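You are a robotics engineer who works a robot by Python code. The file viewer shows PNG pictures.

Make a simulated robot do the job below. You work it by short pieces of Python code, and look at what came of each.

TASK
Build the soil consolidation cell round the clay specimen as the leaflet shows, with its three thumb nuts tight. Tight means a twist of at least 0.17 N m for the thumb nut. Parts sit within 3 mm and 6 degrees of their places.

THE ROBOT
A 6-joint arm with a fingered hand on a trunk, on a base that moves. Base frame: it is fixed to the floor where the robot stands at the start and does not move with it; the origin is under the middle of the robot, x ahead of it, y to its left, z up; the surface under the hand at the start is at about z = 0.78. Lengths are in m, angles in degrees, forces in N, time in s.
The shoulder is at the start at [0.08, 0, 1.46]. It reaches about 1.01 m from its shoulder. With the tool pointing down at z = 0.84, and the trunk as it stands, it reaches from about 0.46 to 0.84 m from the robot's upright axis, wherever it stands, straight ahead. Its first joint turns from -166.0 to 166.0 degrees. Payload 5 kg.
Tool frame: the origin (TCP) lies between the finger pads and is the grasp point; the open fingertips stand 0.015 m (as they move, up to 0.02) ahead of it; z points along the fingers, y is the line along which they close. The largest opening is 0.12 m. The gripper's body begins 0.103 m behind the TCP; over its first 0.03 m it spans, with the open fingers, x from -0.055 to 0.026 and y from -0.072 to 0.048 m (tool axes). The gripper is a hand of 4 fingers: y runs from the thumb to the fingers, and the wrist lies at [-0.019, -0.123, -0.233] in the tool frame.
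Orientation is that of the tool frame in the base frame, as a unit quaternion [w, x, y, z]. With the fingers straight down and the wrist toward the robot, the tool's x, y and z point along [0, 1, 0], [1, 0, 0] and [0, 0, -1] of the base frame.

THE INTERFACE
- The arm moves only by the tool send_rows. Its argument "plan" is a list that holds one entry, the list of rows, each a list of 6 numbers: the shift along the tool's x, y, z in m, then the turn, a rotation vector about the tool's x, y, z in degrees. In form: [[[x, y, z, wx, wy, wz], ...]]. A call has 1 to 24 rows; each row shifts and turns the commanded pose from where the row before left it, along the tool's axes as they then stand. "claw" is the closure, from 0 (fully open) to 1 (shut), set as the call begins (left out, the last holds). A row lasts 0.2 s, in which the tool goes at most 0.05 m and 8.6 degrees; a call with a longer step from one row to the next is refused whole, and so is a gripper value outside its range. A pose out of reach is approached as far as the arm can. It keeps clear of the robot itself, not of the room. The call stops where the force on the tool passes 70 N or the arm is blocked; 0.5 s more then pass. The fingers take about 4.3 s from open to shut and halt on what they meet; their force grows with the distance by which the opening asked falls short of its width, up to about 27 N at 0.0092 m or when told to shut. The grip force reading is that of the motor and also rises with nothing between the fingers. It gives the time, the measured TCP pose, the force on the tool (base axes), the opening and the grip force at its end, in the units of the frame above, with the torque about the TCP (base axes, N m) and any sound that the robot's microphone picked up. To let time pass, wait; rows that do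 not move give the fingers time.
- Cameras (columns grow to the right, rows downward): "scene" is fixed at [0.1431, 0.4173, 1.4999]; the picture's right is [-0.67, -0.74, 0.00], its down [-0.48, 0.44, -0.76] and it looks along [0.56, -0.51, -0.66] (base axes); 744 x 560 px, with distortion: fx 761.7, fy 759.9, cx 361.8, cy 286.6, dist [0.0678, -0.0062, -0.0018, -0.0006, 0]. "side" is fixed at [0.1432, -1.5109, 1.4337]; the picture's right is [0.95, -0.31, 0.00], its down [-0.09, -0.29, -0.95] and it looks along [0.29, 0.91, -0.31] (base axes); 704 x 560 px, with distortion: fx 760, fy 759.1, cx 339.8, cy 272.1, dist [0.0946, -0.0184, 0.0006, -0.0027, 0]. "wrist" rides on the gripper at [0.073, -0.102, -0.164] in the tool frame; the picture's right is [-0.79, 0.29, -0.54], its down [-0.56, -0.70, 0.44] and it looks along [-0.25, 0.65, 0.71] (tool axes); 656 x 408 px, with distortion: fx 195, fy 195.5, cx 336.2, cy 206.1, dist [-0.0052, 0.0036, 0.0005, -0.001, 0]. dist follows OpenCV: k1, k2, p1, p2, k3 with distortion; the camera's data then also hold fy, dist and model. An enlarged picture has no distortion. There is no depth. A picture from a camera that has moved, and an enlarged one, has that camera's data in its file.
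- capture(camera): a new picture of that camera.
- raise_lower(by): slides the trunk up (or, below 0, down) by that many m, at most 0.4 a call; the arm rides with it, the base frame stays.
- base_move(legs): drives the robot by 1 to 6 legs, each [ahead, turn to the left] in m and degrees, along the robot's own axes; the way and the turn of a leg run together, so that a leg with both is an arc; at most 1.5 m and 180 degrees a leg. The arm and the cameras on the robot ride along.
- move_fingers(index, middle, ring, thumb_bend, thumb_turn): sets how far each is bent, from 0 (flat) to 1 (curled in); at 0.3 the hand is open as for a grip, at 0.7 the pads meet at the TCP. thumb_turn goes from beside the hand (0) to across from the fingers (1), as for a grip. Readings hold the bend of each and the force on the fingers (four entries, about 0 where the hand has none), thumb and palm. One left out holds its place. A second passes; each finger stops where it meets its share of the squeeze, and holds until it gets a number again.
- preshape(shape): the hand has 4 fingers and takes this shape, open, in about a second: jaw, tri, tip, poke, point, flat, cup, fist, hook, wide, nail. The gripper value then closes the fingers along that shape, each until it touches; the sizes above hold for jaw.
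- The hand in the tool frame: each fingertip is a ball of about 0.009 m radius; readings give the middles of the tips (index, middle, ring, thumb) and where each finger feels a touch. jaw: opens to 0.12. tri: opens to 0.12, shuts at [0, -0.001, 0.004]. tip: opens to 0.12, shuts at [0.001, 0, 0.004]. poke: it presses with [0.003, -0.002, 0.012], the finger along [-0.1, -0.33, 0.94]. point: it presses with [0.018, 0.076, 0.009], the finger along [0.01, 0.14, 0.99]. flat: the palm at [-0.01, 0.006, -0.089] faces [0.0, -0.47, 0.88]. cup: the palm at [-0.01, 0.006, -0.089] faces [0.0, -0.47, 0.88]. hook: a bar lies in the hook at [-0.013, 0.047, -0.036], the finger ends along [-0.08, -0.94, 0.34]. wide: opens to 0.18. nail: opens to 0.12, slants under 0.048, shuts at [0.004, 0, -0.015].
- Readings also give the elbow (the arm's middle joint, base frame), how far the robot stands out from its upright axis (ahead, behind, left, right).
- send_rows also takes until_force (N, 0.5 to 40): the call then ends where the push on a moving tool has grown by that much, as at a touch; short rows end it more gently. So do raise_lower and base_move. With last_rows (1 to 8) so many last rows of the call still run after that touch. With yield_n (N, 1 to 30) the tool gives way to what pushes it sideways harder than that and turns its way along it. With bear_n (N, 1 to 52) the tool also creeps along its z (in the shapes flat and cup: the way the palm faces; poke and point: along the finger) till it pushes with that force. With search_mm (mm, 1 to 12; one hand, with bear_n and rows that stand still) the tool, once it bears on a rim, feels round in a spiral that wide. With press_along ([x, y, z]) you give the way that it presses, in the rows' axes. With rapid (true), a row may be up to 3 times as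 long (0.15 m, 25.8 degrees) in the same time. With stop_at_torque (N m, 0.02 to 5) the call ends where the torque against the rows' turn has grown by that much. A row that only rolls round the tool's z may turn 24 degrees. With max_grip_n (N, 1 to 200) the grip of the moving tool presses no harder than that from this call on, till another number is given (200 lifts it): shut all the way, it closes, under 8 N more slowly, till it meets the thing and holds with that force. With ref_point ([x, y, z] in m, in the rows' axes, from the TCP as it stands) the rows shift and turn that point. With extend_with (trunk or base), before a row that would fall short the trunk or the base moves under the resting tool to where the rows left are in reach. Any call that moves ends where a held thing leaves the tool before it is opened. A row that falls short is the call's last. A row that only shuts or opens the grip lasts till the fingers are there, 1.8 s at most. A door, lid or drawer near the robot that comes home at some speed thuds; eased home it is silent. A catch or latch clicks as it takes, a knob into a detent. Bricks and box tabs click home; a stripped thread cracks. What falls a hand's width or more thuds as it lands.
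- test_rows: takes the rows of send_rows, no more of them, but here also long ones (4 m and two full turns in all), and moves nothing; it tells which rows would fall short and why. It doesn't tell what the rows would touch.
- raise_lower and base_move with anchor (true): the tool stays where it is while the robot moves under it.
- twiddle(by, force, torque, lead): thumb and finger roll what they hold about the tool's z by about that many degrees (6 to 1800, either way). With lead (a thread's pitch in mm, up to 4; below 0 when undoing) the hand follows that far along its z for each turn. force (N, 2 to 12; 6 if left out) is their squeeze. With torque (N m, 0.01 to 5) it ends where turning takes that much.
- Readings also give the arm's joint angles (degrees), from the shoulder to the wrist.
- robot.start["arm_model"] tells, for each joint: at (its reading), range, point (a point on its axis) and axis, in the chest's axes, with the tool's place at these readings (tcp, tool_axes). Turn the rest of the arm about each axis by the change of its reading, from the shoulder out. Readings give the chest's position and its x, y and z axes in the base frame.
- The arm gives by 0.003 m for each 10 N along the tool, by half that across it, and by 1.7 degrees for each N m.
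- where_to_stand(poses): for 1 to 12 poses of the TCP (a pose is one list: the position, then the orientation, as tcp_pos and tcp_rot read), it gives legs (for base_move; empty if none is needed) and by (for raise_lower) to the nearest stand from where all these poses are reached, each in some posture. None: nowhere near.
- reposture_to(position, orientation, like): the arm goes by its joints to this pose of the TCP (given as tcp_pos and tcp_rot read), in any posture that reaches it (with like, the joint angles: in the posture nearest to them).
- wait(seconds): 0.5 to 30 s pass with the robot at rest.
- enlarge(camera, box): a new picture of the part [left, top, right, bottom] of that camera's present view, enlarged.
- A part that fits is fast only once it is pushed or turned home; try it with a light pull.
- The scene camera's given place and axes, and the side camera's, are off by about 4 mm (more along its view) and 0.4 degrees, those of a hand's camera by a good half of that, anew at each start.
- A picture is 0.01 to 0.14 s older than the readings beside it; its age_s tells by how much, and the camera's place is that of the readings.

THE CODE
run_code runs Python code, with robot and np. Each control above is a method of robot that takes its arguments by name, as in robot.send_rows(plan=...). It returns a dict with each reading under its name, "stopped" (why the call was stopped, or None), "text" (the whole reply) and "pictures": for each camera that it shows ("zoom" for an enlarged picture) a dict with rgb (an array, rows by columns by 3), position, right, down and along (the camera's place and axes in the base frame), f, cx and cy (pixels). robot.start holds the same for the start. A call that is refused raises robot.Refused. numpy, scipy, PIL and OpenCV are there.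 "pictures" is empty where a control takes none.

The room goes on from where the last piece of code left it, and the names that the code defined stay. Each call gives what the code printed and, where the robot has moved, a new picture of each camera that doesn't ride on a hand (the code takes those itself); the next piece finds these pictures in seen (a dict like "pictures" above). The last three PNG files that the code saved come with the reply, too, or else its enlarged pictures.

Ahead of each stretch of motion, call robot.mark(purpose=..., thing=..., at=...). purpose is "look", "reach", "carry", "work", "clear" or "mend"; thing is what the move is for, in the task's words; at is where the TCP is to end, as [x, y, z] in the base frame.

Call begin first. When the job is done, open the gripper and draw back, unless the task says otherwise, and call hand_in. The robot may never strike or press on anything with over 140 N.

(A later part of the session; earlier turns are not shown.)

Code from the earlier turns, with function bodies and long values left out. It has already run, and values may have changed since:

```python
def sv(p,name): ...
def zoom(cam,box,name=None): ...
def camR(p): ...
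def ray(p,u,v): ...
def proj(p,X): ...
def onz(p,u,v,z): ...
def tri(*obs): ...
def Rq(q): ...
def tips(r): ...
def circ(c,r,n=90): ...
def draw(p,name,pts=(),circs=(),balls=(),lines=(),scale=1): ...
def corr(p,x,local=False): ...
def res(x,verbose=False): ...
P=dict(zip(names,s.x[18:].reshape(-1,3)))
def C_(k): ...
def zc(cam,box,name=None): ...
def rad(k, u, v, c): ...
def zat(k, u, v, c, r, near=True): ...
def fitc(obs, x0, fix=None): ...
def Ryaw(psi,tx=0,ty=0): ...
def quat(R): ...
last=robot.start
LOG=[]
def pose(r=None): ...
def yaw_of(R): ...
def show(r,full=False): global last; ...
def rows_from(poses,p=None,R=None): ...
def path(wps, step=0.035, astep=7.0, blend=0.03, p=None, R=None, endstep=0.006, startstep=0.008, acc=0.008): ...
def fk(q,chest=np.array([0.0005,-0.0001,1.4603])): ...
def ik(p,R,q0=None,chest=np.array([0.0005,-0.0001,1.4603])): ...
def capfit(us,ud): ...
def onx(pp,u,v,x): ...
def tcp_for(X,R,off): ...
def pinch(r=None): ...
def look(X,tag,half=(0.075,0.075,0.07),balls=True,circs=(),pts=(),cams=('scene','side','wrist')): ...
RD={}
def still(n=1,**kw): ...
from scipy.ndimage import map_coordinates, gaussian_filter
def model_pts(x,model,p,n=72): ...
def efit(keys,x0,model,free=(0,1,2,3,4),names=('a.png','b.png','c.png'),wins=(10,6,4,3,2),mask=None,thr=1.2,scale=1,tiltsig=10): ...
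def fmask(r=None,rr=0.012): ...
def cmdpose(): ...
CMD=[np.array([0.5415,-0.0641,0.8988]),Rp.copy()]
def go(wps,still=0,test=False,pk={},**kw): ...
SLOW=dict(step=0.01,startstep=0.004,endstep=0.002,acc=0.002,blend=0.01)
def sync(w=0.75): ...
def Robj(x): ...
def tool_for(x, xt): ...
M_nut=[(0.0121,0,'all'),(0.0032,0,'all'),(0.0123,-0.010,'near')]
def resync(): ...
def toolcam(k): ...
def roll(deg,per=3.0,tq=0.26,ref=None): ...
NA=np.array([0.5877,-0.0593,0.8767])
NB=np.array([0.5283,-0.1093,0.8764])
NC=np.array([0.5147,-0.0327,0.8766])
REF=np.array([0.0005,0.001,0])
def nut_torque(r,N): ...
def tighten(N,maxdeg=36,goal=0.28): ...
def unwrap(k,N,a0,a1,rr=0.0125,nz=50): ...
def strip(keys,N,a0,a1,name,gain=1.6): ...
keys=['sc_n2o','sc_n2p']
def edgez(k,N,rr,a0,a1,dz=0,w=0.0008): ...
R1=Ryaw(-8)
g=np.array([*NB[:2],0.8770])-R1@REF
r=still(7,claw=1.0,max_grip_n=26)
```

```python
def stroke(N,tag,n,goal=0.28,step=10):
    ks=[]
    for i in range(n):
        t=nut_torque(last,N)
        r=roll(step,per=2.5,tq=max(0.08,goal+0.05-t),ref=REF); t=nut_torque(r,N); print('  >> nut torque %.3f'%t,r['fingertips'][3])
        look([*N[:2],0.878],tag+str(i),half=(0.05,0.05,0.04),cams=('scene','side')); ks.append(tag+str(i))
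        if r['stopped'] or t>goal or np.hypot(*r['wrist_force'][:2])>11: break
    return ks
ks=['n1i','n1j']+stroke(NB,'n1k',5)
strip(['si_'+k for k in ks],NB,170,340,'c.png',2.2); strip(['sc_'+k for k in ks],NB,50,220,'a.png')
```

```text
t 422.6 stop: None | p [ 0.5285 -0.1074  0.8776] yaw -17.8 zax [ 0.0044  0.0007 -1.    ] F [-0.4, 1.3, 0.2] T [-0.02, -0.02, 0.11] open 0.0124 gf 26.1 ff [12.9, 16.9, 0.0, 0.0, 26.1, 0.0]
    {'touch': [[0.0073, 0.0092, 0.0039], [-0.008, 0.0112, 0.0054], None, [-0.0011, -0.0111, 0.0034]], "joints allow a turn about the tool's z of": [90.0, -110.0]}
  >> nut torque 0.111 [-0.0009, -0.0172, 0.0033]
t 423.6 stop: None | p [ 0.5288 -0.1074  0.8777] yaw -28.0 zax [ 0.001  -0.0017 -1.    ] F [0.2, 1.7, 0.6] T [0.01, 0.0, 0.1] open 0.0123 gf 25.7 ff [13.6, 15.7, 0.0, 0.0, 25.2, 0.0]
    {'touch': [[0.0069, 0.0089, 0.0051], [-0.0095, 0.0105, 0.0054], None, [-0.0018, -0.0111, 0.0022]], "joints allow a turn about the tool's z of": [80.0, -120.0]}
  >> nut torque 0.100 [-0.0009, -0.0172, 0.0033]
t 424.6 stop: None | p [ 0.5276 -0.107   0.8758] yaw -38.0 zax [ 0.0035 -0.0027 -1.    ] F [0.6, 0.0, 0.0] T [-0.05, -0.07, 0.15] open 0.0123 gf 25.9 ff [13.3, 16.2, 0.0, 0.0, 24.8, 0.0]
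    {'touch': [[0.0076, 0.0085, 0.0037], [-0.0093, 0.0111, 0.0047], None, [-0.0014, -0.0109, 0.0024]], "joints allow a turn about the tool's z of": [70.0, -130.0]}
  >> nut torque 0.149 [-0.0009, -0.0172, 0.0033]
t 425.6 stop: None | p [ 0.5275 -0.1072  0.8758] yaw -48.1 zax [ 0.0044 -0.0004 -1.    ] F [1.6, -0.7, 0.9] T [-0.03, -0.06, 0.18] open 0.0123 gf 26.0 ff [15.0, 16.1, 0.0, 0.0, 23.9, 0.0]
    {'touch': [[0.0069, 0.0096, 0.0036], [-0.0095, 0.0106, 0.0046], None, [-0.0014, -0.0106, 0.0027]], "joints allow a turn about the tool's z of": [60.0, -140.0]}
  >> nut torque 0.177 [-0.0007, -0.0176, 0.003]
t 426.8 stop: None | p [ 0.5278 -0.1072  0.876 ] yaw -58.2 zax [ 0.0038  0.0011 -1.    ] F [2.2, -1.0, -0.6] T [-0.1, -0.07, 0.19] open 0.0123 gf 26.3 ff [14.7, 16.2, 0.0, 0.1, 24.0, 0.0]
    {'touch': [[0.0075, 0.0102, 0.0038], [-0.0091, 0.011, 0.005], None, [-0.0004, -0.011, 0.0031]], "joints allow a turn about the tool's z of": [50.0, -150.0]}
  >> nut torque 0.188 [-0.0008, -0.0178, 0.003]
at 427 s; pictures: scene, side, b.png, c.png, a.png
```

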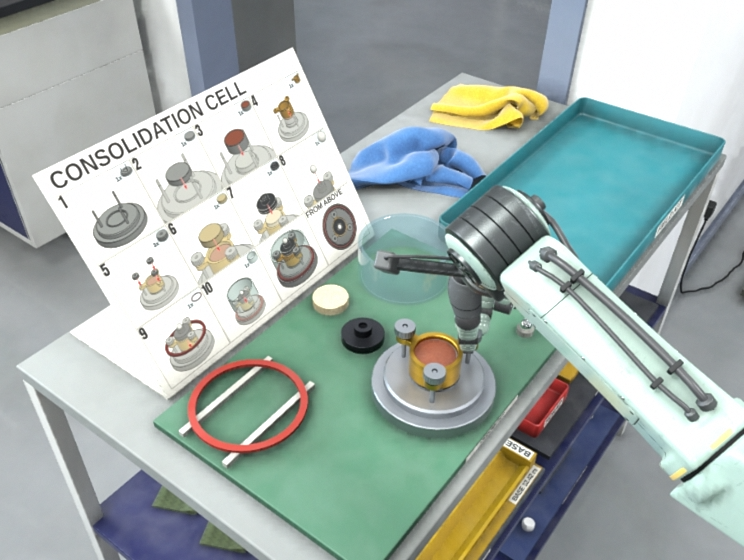

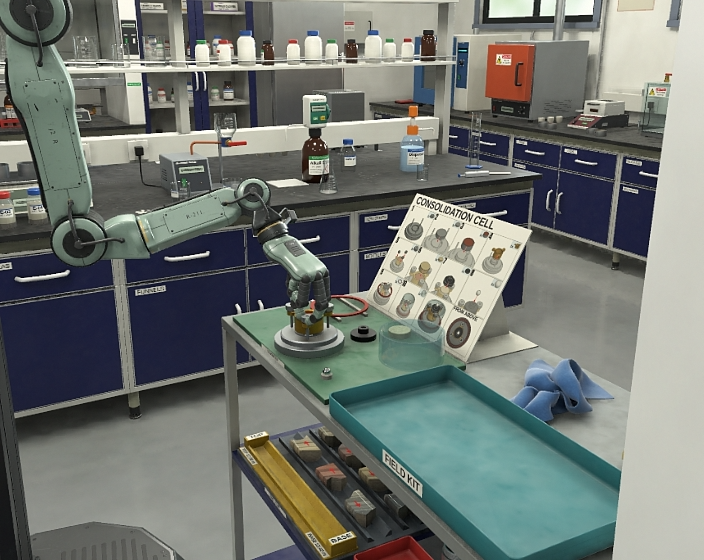

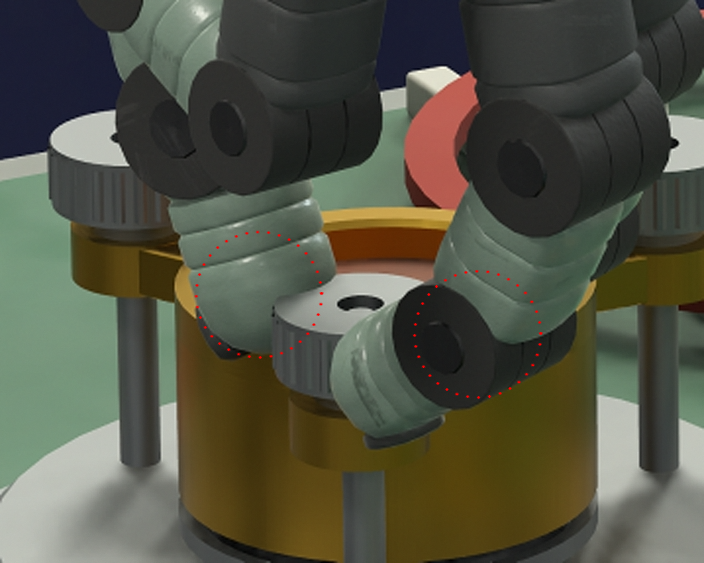

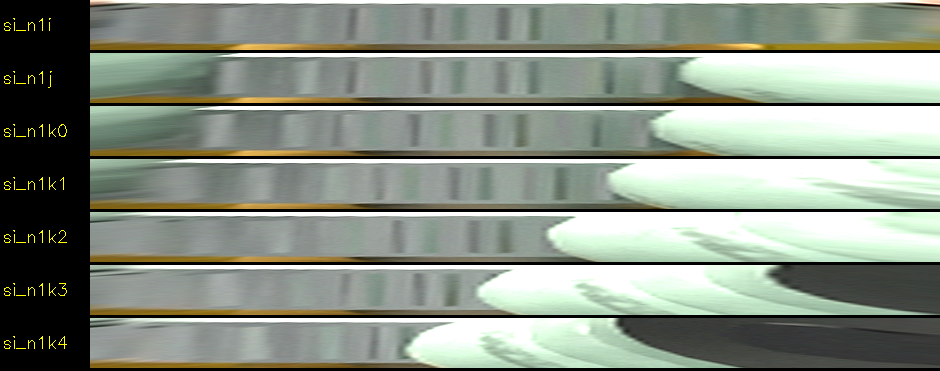

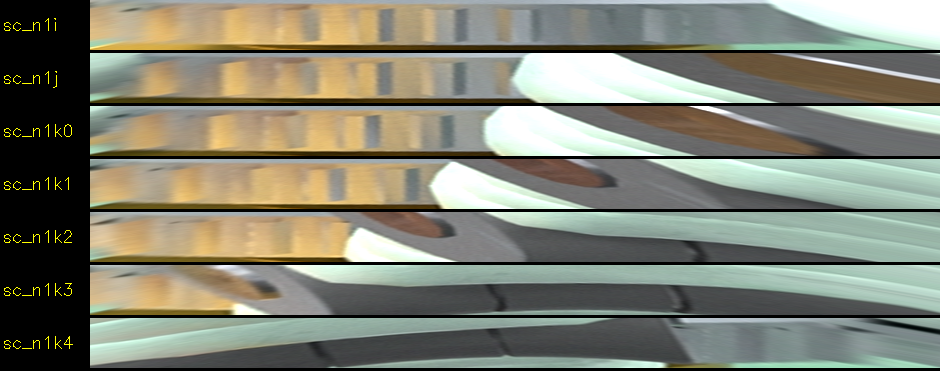

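```python
ks=['n1k4']+stroke(NB,'n1l',4,goal=0.26)
strip(['si_'+k for k in ks],NB,170,340,'c.png',2.2); strip(['sc_'+k for k in ks],NB,50,220,'a.png')
```

```text
t 427.8 stop: None | p [ 0.5282 -0.109   0.8774] yaw -68.1 zax [ 0.0066 -0.0028 -1.    ] F [2.4, -1.5, 0.3] T [-0.04, -0.03, 0.15] open 0.0124 gf 25.9 ff [15.9, 15.4, 0.0, 0.1, 24.4, 0.0]
    {'touch': [[0.0073, 0.0095, 0.0043], [-0.0082, 0.0114, 0.005], None, [-0.001, -0.0112, 0.0037]], "joints allow a turn about the tool's z of": [40.0, -160.0]}
  >> nut torque 0.149 [0.0005, -0.0182, 0.0028]
t 428.8 stop: None | p [ 0.5284 -0.1089  0.8773] yaw -78.1 zax [ 0.004   0.0004 -1.    ] F [0.4, -4.0, 0.1] T [-0.03, -0.01, 0.23] open 0.0124 gf 25.9 ff [15.1, 17.5, 0.0, 0.1, 23.8, 0.1]
    {'touch': [[0.0073, 0.0099, 0.0046], [-0.0078, 0.0104, 0.0053], None, [0.0004, -0.0108, 0.0029]], "joints allow a turn about the tool's z of": [30.0, -170.0]}
  >> nut torque 0.229 [-0.0006, -0.0166, 0.0031]
t 429.8 stop: None | p [ 0.5281 -0.1087  0.8754] yaw -87.7 zax [ 0.0021 -0.004  -1.    ] F [3.2, -2.6, 0.3] T [-0.09, 0.01, 0.29] open 0.0124 gf 26.1 ff [14.8, 16.8, 0.1, 0.0, 24.7, 0.0]
    {'touch': [[0.0075, 0.0106, 0.0038], [-0.009, 0.0114, 0.0057], None, [-0.0013, -0.0114, 0.003]], "joints allow a turn about the tool's z of": [20.0, -180.0]}
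  >> nut torque 0.283 [-0.0015, -0.0169, 0.0029]
at 430 s; pictures: scene, side, b.png, c.png, a.png
```

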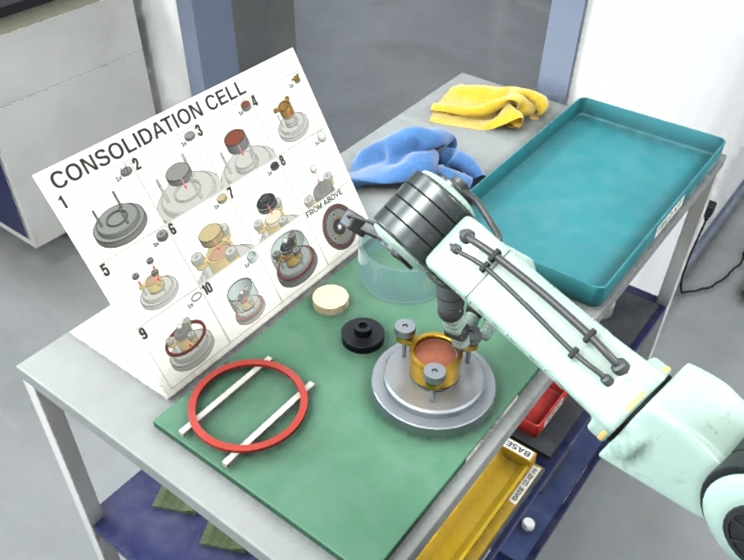

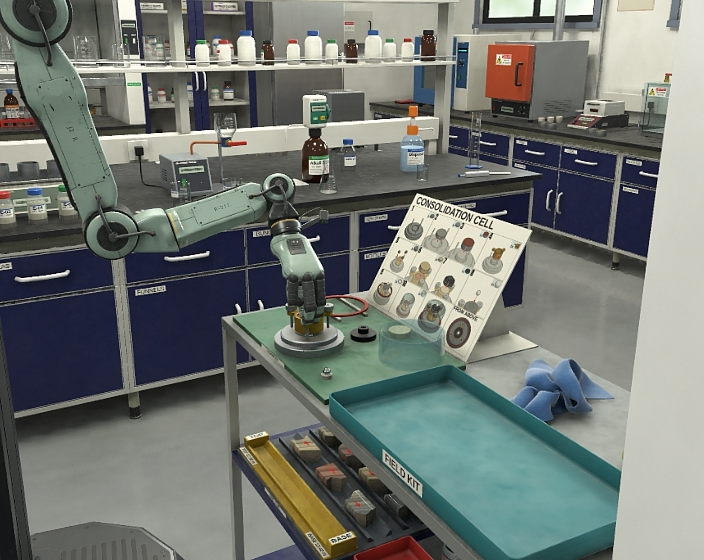

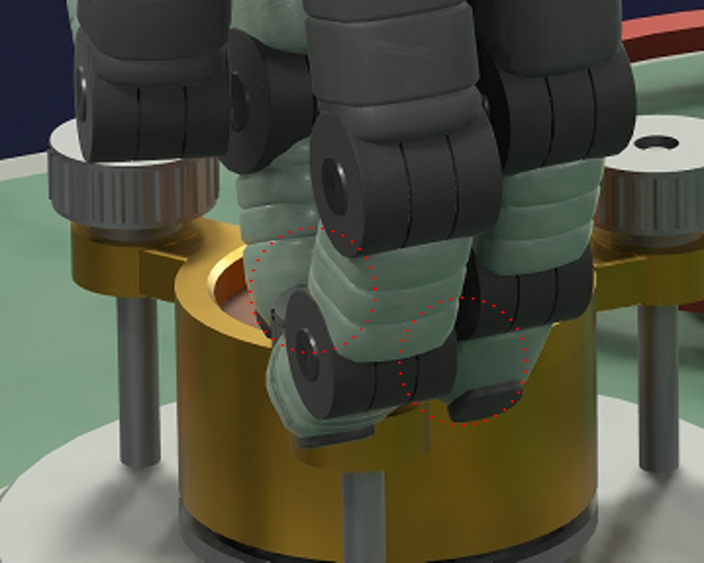

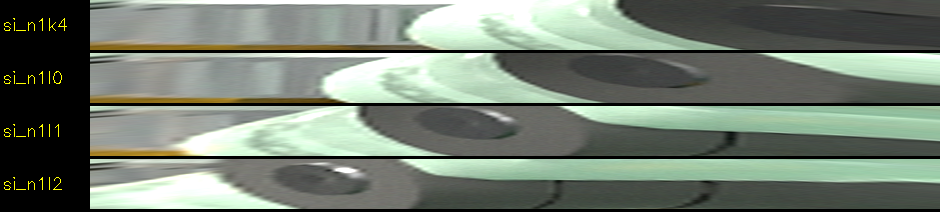

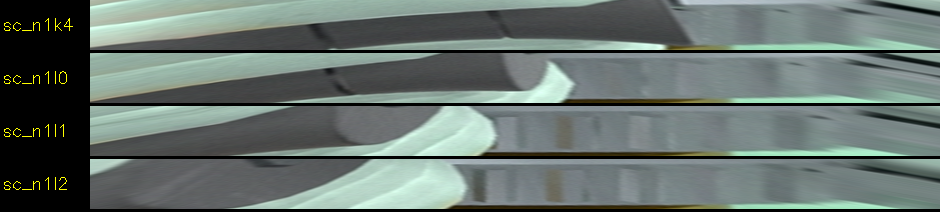

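```python
r=show(robot.wait(seconds=0.5)); r=show(robot.wait(seconds=0.5))
assert (LOG[-1]['ft_torque'][2]+LOG[-2]['ft_torque'][2])/2>0.2
robot.mark(purpose='reach',thing='second thumb nut',at=[0.515,-0.033,0.877])
r=still(1,claw=0.70)
R1=Ryaw(30); g=np.array([*NC[:2],0.8775])-R1@REF
r=go([([*CMD[0][:2],0.908],None),([*g[:2],0.908],R1),([*g[:2],0.898],R1)],pk=dict(step=0.02,astep=8,startstep=0.004,endstep=0.004,acc=0.005,blend=0.01),still=1)
look([*P['C'][:2],0.878],'n3i',half=(0.05,0.05,0.04))
def in_tool(k,X0,model,z=None):
    # place of a level circle in the tool frame, from the wrist picture alone
    tc=toolcam(k); q=dict(tc); R=CMD[1]; q['position']=CMD[0]+R@tc['position']; q['right'],q['down'],q['along']=camR(tc)@R.T
    x=efit([q],X0,model,free=(0,1),names=('c.png',),wins=(14,8,4,3,2)); return R.T@(x[:3]-CMD[0])
print(in_tool('wr_n3i',NC,M_nut[:2]),cmdpose()[0]-CMD[0])
```

```text
t 430.3 stop: None | p [ 0.5281 -0.1087  0.8754] yaw -87.7 zax [ 0.0001 -0.004  -1.    ] F [2.7, -3.2, -0.2] T [-0.05, -0.04, 0.24] open 0.0124 gf 26.2 ff [14.8, 16.7, 0.0, 0.1, 24.7, 0.0]
    {'mean force': [2.62, -2.97, 0.07], 'touch': [[0.007, 0.0103, 0.0042], [-0.0092, 0.0111, 0.0045], None, [-0.0006, -0.0106, 0.003]]}
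t 430.8 stop: None | p [ 0.5281 -0.1087  0.8754] yaw -87.7 zax [ 0.0001 -0.004  -1.    ] F [2.4, -3.1, 0.0] T [-0.06, -0.01, 0.24] open 0.0124 gf 26.3 ff [14.7, 16.7, 0.0, 0.0, 24.7, 0.0]
    {'mean force': [2.38, -2.45, -0.16], 'touch': [[0.0072, 0.0101, 0.0041], [-0.0089, 0.0115, 0.0044], None, [-0.0007, -0.0112, 0.003]]}
t 432.4 stop: None | p [ 0.5279 -0.1063  0.8766] yaw -88.1 zax [ 0.002 -0.002 -1.   ] F [0.6, -0.4, -0.1] T [-0.02, 0.0, 0.01] open 0.0379 gf 0.1 ff [0.1, 0.1, 0.0, 0.0, 0.1, 0.0]
    {'mean force': [0.82, -1.08, 0.12], "joints allow a turn about the tool's z of": [20.0, -180.0]}
t 436.7 stop: None | p [ 0.5166 -0.0301  0.8985] yaw 29.7 zax [ 0.001   0.0017 -1.    ] F [-0.6, -0.6, 0.4] T [0.04, 0.01, -0.03] open 0.0379 gf 0.1 ff [0.0, 0.1, 0.1, 0.1, 0.1, 0.1]
    {"joints allow a turn about the tool's z of": [120.0, -60.0]}
    err mm [2.5 3.5 0.5] deg [ 0.1  -0.06 -0.26]
fit [ 0.5137 -0.0342  0.8766] tilt [0. 0. 0.] n [17] med res 0.59
[-0.0003 -0.0006  0.0214] [0.0001 0.0027 0.    ]
at 437 s; pictures: scene, side, a.png, b.png, c.png
```

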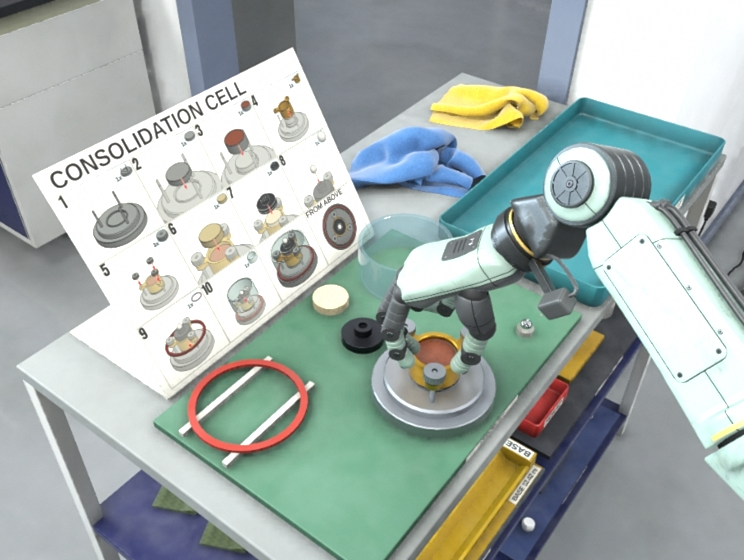

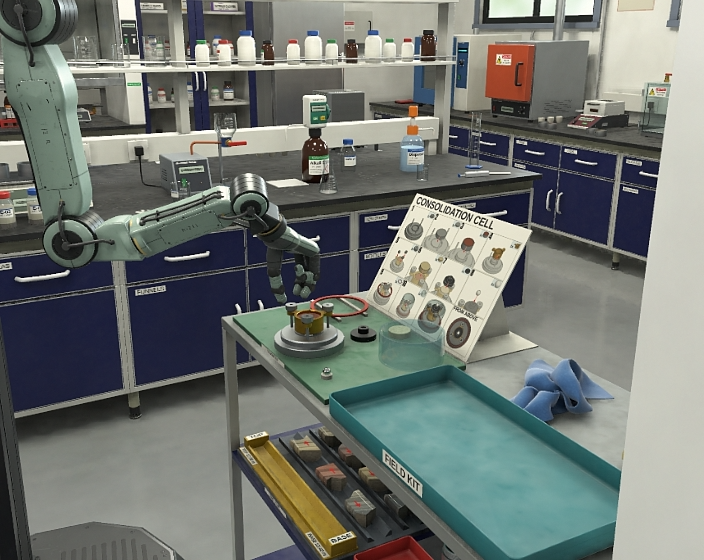

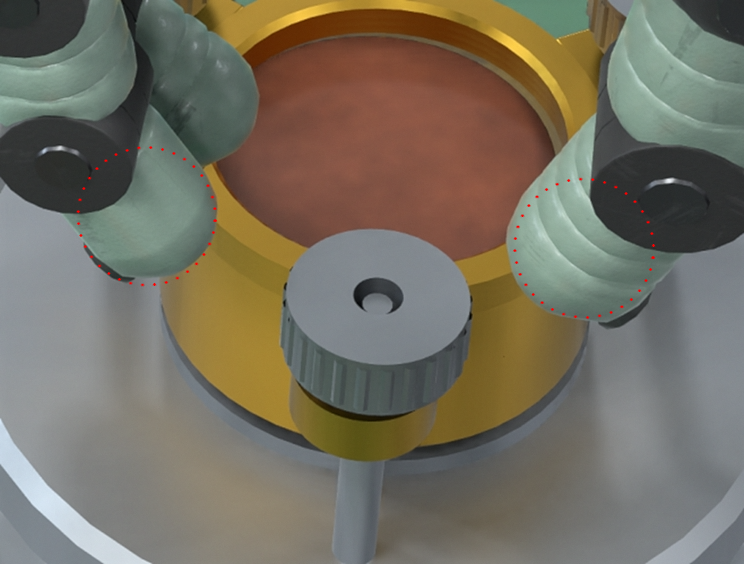

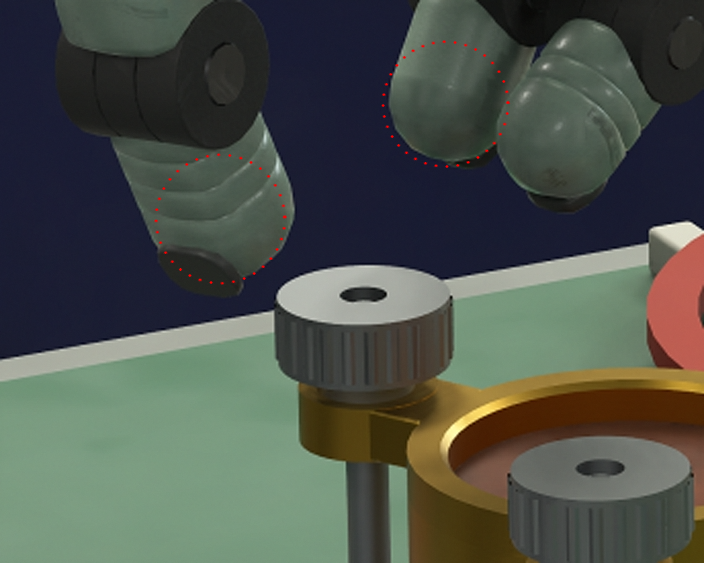

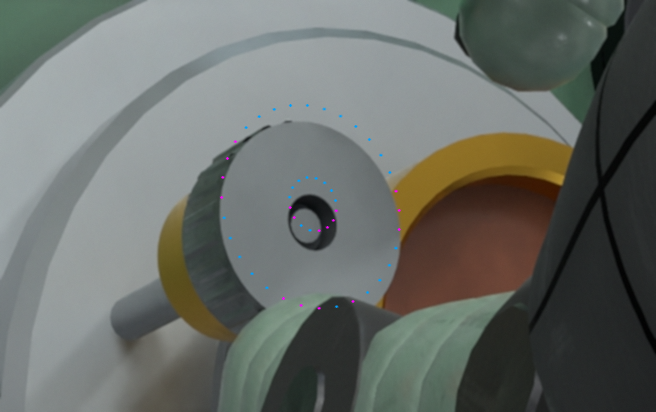

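```python
o=onz(toolcam('wr_n3i'),312.5,222,0.0216); print(o, NC-CMD[1]@o, CMD[0])
CMD[0]=np.r_[(0.6*(NC-CMD[1]@o)+0.2*(pose()[0]+cmdpose()[0]))[:2],CMD[0][2]]
r=go([(g+[0,0,0.015],None),(g,None)],pk=SLOW,until_force=3)
assert not r['stopped']
robot.mark(purpose='work',thing='second thumb nut',at=[0.515,-0.033,0.877])
r=still(7,claw=1.0,max_grip_n=26); print(r['fingertips'])
look([*P['C'][:2],0.878],'n3j',half=(0.05,0.05,0.04))
assert np.hypot(*r['mean force'][:2])<4
ks=['n3i','n3j']+stroke(NC,'n3k',2,goal=0.24,step=25)
strip(['si_'+k for k in ks],NC,170,340,'c.png',2.2); strip(['sc_'+k for k in ks],NC,50,220,'a.png')
```

```text
[-0.0012 -0.0025  0.0216] [ 0.5163 -0.0304  0.8982] [ 0.5141 -0.0336  0.898 ]
t 438.4 stop: None | p [ 0.5138 -0.0352  0.8765] yaw 29.5 zax [ 0.0037  0.0024 -1.    ] F [-0.2, 0.2, 0.0] T [0.03, 0.03, -0.01] open 0.0379 gf 0.0 ff [0.0, 0.0, 0.1, 0.0, 0.1, 0.1]
    {"joints allow a turn about the tool's z of": [130.0, -70.0]}
    err mm [-0.3 -1.6 -1. ] deg [ 0.14 -0.21 -0.51]
t 440.9 stop: None | p [ 0.5142 -0.0348  0.8779] yaw 29.6 zax [ 0.0027  0.0007 -1.    ] F [0.3, -3.7, -0.7] T [0.01, -0.04, 0.03] open 0.014 gf 25.7 ff [11.9, 9.5, 0.1, 0.0, 22.3, 0.0]
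    {'mean force': [0.29, -1.23, 0.1], 'touch': [[0.009, 0.0121, 0.0041], [-0.008, 0.0081, 0.0042], None, [0.0024, -0.0113, 0.0025]], "joints allow a turn about the tool's z of": [130.0, -70.0]}
[[0.0114, 0.0171, 0.0037], [-0.0136, 0.0122, 0.0042], [-0.033, -0.0049, -0.0783], [-0.0011, -0.0175, 0.0028]]
t 443.2 stop: None | p [ 0.5125 -0.0354  0.8786] yaw 5.1 zax [ 0.0013  0.0015 -1.    ] F [-0.9, -3.2, 0.1] T [0.01, -0.06, 0.11] open 0.0132 gf 25.8 ff [16.6, 12.8, 0.1, 0.1, 22.9, 0.0]
    {'touch': [[0.0071, 0.0126, 0.0046], [-0.0069, 0.008, 0.0038], None, [-0.0014, -0.0095, 0.0033]], "joints allow a turn about the tool's z of": [100.0, -90.0]}
  >> nut torque 0.112 [-0.0015, -0.0176, 0.002]
t 445.5 stop: None | p [ 0.5125 -0.0351  0.8769] yaw -19.8 zax [ 0.  0. -1.] F [-3.1, -3.3, 1.1] T [-0.03, -0.05, 0.16] open 0.0128 gf 26.2 ff [16.1, 10.6, 0.1, 0.0, 24.0, 0.0]
    {'touch': [[0.0082, 0.0117, 0.004], [-0.0068, 0.0078, 0.0048], None, [-0.0001, -0.0101, 0.0034]], "joints allow a turn about the tool's z of": [80.0, -120.0]}
  >> nut torque 0.162 [-0.0011, -0.0168, 0.0029]
at 446 s; pictures: scene, side, b.png, c.png, a.png
```

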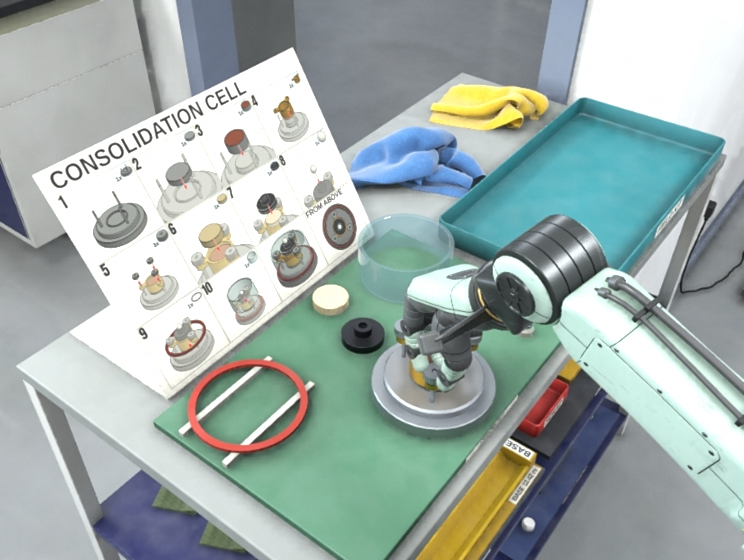

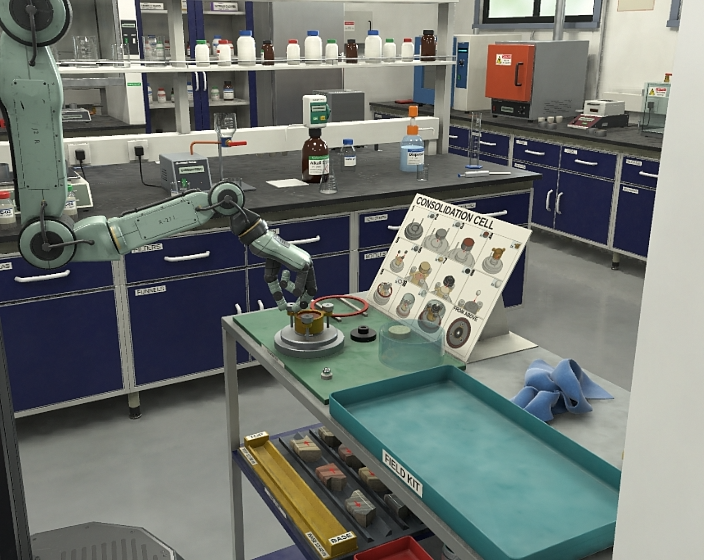

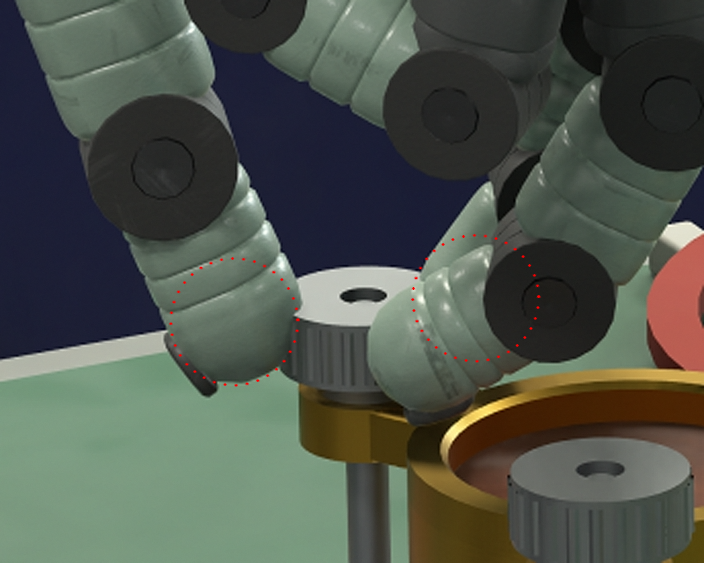

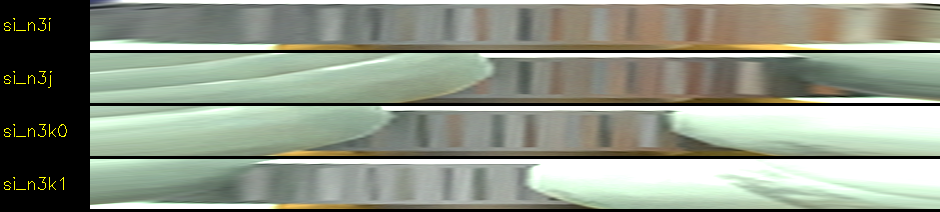

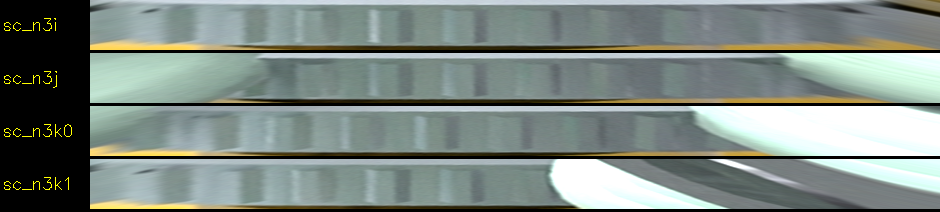

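```python
ks=['n3k1']+stroke(NC,'n3l',1,goal=0.27,step=20)
if not last['stopped']: ks+=stroke(NC,'n3m',2,goal=0.27,step=10)
strip(['si_'+k for k in ks],NC,170,340,'c.png',2.2); strip(['sc_'+k for k in ks],NC,50,220,'a.png')
r=show(robot.wait(seconds=0.5)); r=show(robot.wait(seconds=0.5))
```

```text
t 447.4 stop: None | p [ 0.511  -0.0358  0.8767] yaw -40.0 zax [-0.0018 -0.0008 -1.    ] F [-6.1, -6.5, 1.5] T [-0.04, -0.01, 0.18] open 0.0127 gf 26.1 ff [18.5, 7.2, 0.0, 0.0, 25.9, 0.0]
    {'touch': [[0.0078, 0.012, 0.0048], [-0.0074, 0.0077, 0.0037], None, [0.0016, -0.0104, 0.0032]], "joints allow a turn about the tool's z of": [60.0, -140.0]}
  >> nut torque 0.186 [-0.0012, -0.0164, 0.0026]
t 448.4 stop: None | p [ 0.5105 -0.0355  0.8767] yaw -49.7 zax [ 0.0007 -0.0019 -1.    ] F [-7.0, -5.0, 0.4] T [-0.06, -0.05, 0.23] open 0.0125 gf 25.8 ff [18.2, 6.7, 0.0, 0.0, 26.8, 0.0]
    {'touch': [[0.0089, 0.0127, 0.0035], [-0.0057, 0.0066, 0.0036], None, [0.0001, -0.0101, 0.0028]], "joints allow a turn about the tool's z of": [50.0, -150.0]}
  >> nut torque 0.232 [-0.0022, -0.0161, 0.0024]
t 449.4 stop: None | p [ 0.5096 -0.0345  0.8779] yaw -59.7 zax [-0.0072 -0.004  -1.    ] F [-7.5, -5.6, -0.6] T [-0.05, -0.02, 0.26] open 0.0129 gf 26.5 ff [21.6, 8.9, 0.0, 0.0, 27.5, 0.1]
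    {'touch': [[0.0065, 0.0128, 0.0032], [-0.0066, 0.0067, 0.0036], None, [-0.0002, -0.0099, 0.0022]], "joints allow a turn about the tool's z of": [40.0, -160.0]}
  >> nut torque 0.280 [-0.0022, -0.0161, 0.0024]
t 449.9 stop: None | p [ 0.5096 -0.0344  0.8779] yaw -59.9 zax [-0.0058 -0.0016 -1.    ] F [-7.0, -5.8, 0.7] T [-0.06, -0.02, 0.34] open 0.0129 gf 25.2 ff [21.7, 8.0, 0.0, 0.0, 27.2, 0.1]
    {'mean force': [-7.44, -5.89, -0.09], 'touch': [[0.0075, 0.0129, 0.0037], [-0.0062, 0.0068, 0.0046], None, [-0.0005, -0.0096, 0.0018]]}
t 450.4 stop: None | p [ 0.5097 -0.0342  0.878 ] yaw -59.9 zax [-0.0044  0.0009 -1.    ] F [-8.0, -2.7, -0.4] T [-0.07, -0.03, 0.31] open 0.0126 gf 25.9 ff [20.7, 5.3, 0.0, 0.0, 27.8, 0.0]
    {'mean force': [-7.22, -4.83, -0.14], 'touch': [[0.0067, 0.0125, 0.0041], [-0.0057, 0.0057, 0.0045], None, [-0.0001, -0.0105, 0.0023]]}
at 450 s; pictures: scene, side, b.png, c.png, a.png
```

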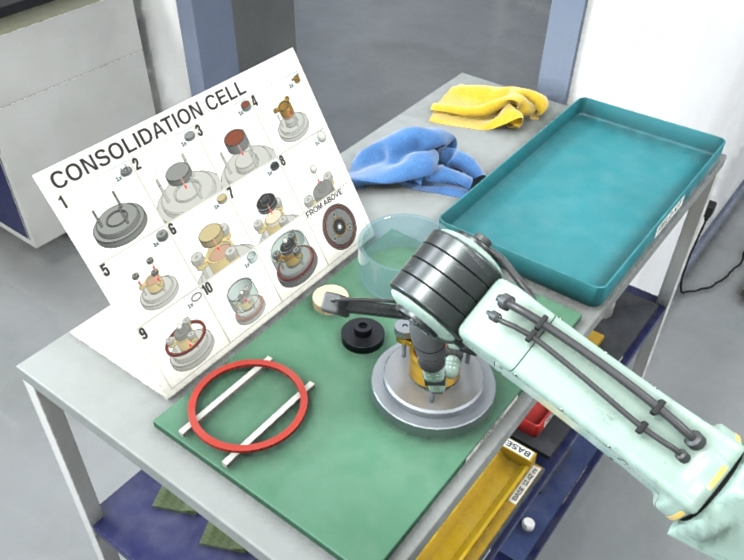

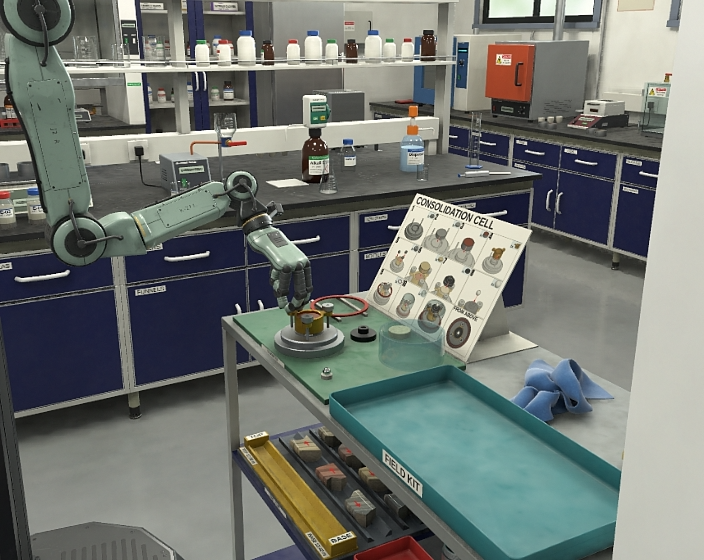

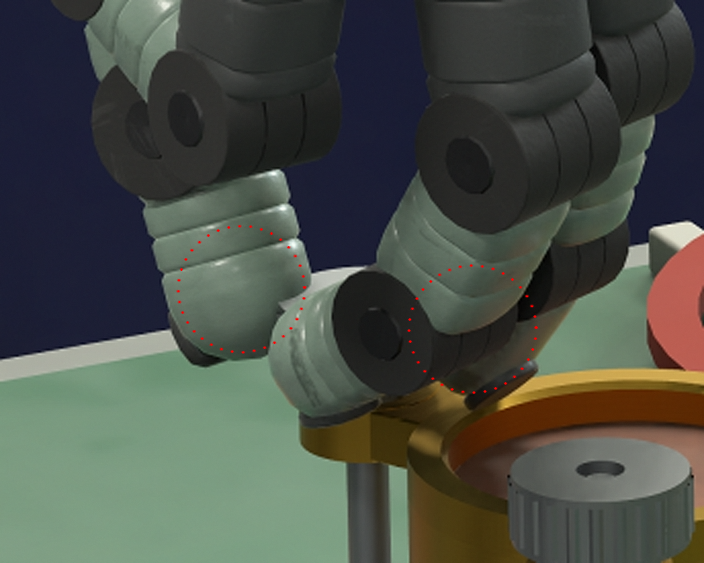

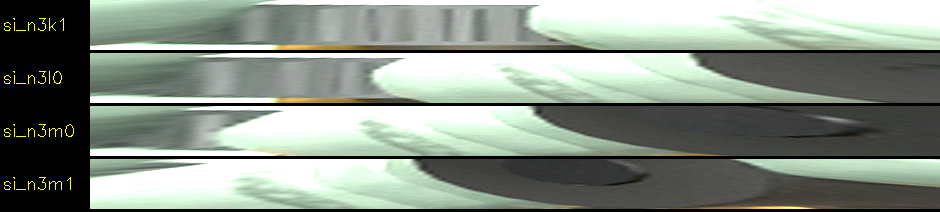

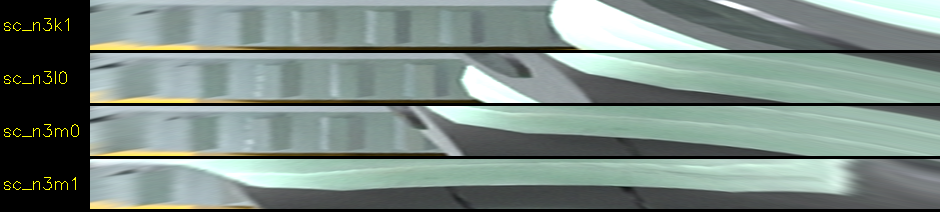

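```python
robot.mark(purpose='reach',thing='third thumb nut',at=[0.588,-0.059,0.877])
r=still(1,claw=0.70); sync(0.5)
R1=Ryaw(-40); REF2=np.array([-0.0006,0.001,0]); g=np.array([*NA[:2],0.8772])-R1@REF2
r=go([([*CMD[0][:2],0.908],None),([*g[:2],0.908],R1),([*g[:2],0.898],R1)],pk=dict(step=0.02,astep=8,startstep=0.004,endstep=0.004,acc=0.005,blend=0.01),still=1)
look([*P['A'][:2],0.878],'n2s',half=(0.05,0.05,0.04))
def in_tool(k,X0,model,thr=0.5):
    tc=toolcam(k); q=dict(tc); R=CMD[1]; p=(pose()[0]+cmdpose()[0]+CMD[0])/3; q['position']=p+R@tc['position']; q['right'],q['down'],q['along']=camR(tc)@R.T
    x=efit([q],X0,model,free=(0,1),names=('c.png',),wins=(16,10,6,4,3),thr=thr); return p+np.array(X0[:3])-x[:3]
est=in_tool('wr_n2s',NA,M_nut[:2]); print(est-CMD[0],pose()[0]-CMD[0],cmdpose()[0]-CMD[0])
```

```text
t 453.0 stop: None | p [ 0.5096 -0.033   0.8762] yaw -59.3 zax [-0.0039 -0.0011 -1.    ] F [0.3, 0.0, 0.4] T [0.0, 0.01, 0.0] open 0.0362 gf 0.0 ff [0.1, 0.0, 0.1, 0.0, 0.1, 0.0]
    {'mean force': [-2.57, -0.57, 0.14], "joints allow a turn about the tool's z of": [40.0, -150.0]}
t 455.3 stop: None | p [ 0.588  -0.0582  0.8994] yaw -40.4 zax [-0.0018 -0.0008 -1.    ] F [0.8, 0.2, -0.1] T [0.01, -0.01, -0.02] open 0.0354 gf 0.0 ff [0.0, 0.1, 0.0, 0.0, 0.1, 0.0]
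    {"joints allow a turn about the tool's z of": [60.0, -140.0]}
    err mm [ 0.7 -0.   1.4] deg [-0.05  0.1  -0.35]
fit [ 0.5865 -0.0602  0.8767] tilt [0. 0. 0.] n [44] med res 0.63
[0.0022 0.0009 0.0007] [ 0.0007 -0.      0.0014] [0.0024 0.0002 0.0006]
at 455 s; pictures: scene, side, a.png, b.png, c.png
```

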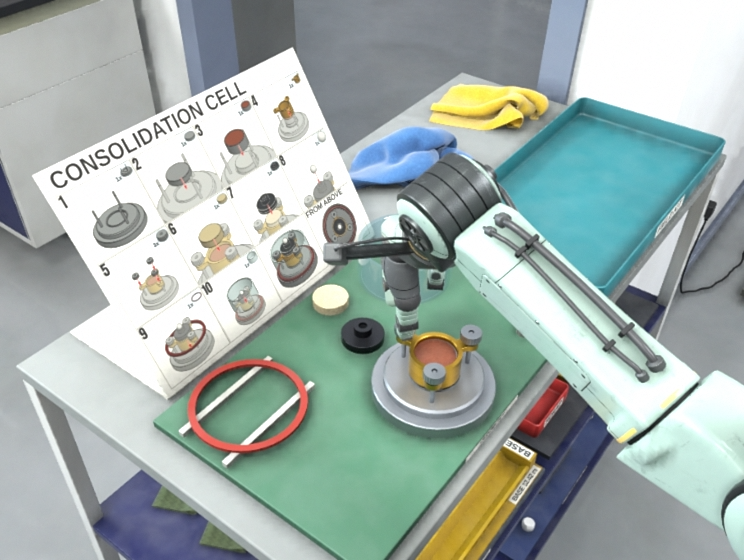

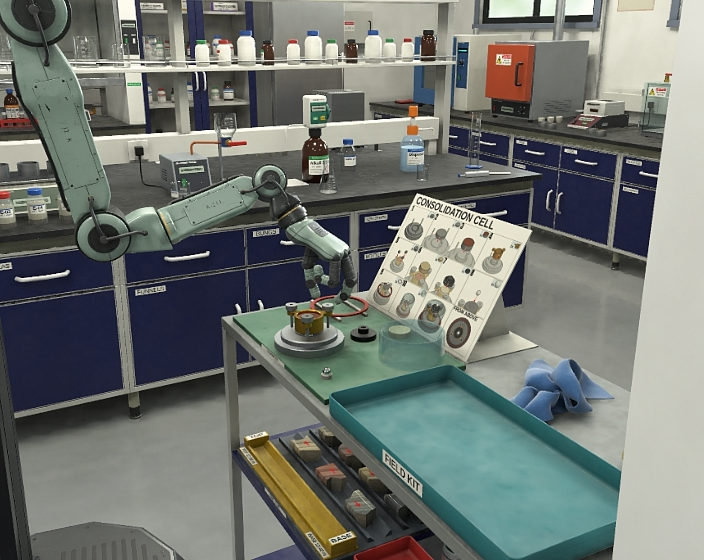

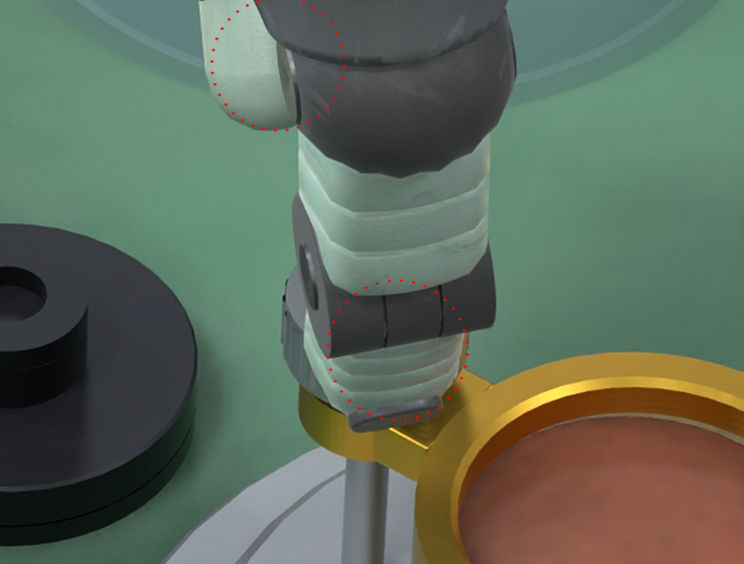

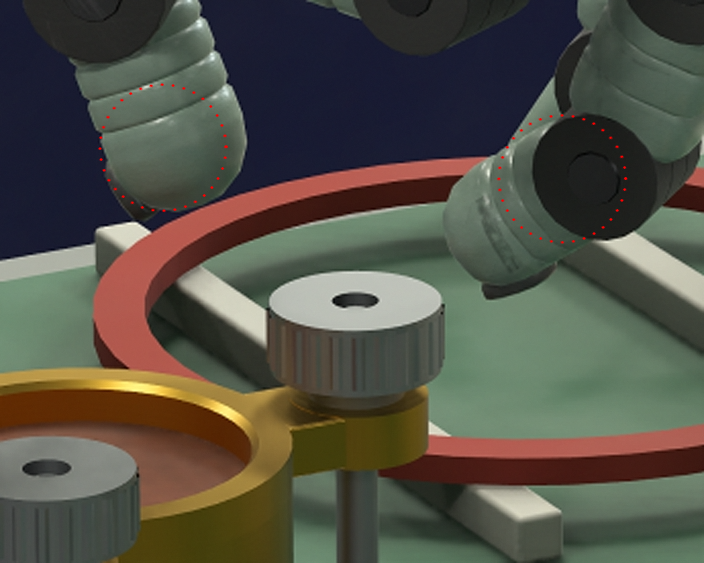

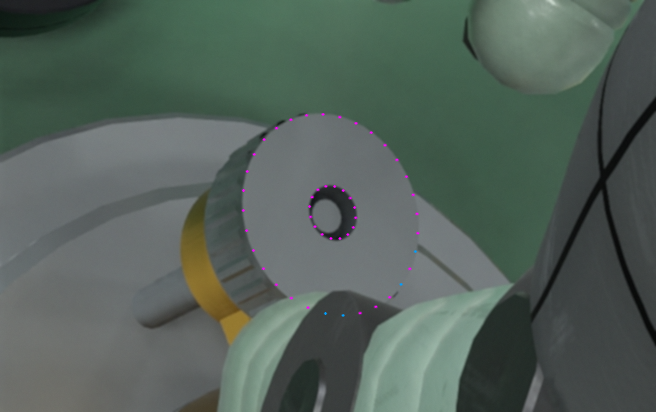

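```python
CMD[0]=CMD[0]+[0.0013,0.0001,0.0004]
r=go([(g+[0,0,0.015],None),(g,None)],pk=SLOW,until_force=3)
assert not r['stopped']
robot.mark(purpose='work',thing='third thumb nut',at=[0.588,-0.059,0.877])
r=still(7,claw=1.0,max_grip_n=26); print(r['fingertips'])
look([*P['A'][:2],0.878],'n2t',half=(0.05,0.05,0.04))
assert np.hypot(*r['mean force'][:2])<4
REF=np.array([0,0.001,0])
ks=['n2r','n2s','n2t']+stroke(NA,'n2u',2,goal=0.26,step=20)
strip(['si_'+k for k in ks],NA,170,340,'c.png',2.2); strip(['sc_'+k for k in ks],NA,50,220,'a.png')
r=show(robot.wait(seconds=0.5))
```

```text
t 456.8 stop: None | p [ 0.5869 -0.0588  0.8775] yaw -40.4 zax [-0.0018 -0.0008 -1.    ] F [-0.6, 0.2, -0.3] T [0.02, 0.01, 0.0] open 0.0354 gf 0.0 ff [0.0, 0.0, 0.0, 0.0, 0.0, 0.0]
    {"joints allow a turn about the tool's z of": [70.0, -160.0]}
    err mm [-0.4 -0.6  0.3] deg [-0.05  0.1  -0.35]
t 459.4 stop: None | p [ 0.5872 -0.0571  0.8772] yaw -40.3 zax [ 0.  0. -1.] F [0.1, 2.3, 0.2] T [-0.02, -0.03, 0.03] open 0.0139 gf 26.3 ff [11.4, 12.1, 0.0, 0.0, 23.1, 0.0]
    {'mean force': [0.04, 1.34, -0.08], 'touch': [[0.0071, 0.01, 0.0052], [-0.0093, 0.0121, 0.0034], None, [-0.0008, -0.0096, 0.0032]], "joints allow a turn about the tool's z of": [70.0, -160.0]}
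[[0.0116, 0.0131, 0.0049], [-0.0128, 0.0172, 0.0041], [-0.0336, -0.0051, -0.0785], [-0.0005, -0.0163, 0.0034]]
t 461.7 stop: None | p [ 0.5894 -0.0554  0.8764] yaw -59.7 zax [ 0.0058  0.0016 -1.    ] F [4.4, 3.2, -0.3] T [-0.04, -0.06, 0.29] open 0.0135 gf 26.3 ff [19.6, 15.2, 0.1, 0.0, 24.6, 0.0]
    {'touch': [[0.0062, 0.0103, 0.0042], [-0.0104, 0.0135, 0.0043], None, [-0.0032, -0.0106, 0.0017]], "joints allow a turn about the tool's z of": [50.0, -180.0]}
  >> nut torque 0.275 [-0.0039, -0.0168, 0.0028]
t 462.2 stop: None | p [ 0.5916 -0.0556  0.8767] yaw -59.9 zax [ 0.0077  0.0021 -1.    ] F [10.6, 2.4, -1.5] T [-0.04, 0.0, 0.11] open 0.0148 gf 25.4 ff [10.6, 15.2, 0.0, 0.0, 17.3, 0.0]
    {'mean force': [5.57, 3.04, 0.01], 'touch': [[0.0042, 0.0079, 0.0025], [-0.0096, 0.0116, 0.0039], None, [0.0047, -0.0043, 0.0017]]}
at 462 s; pictures: scene, side, b.png, c.png, a.png
```

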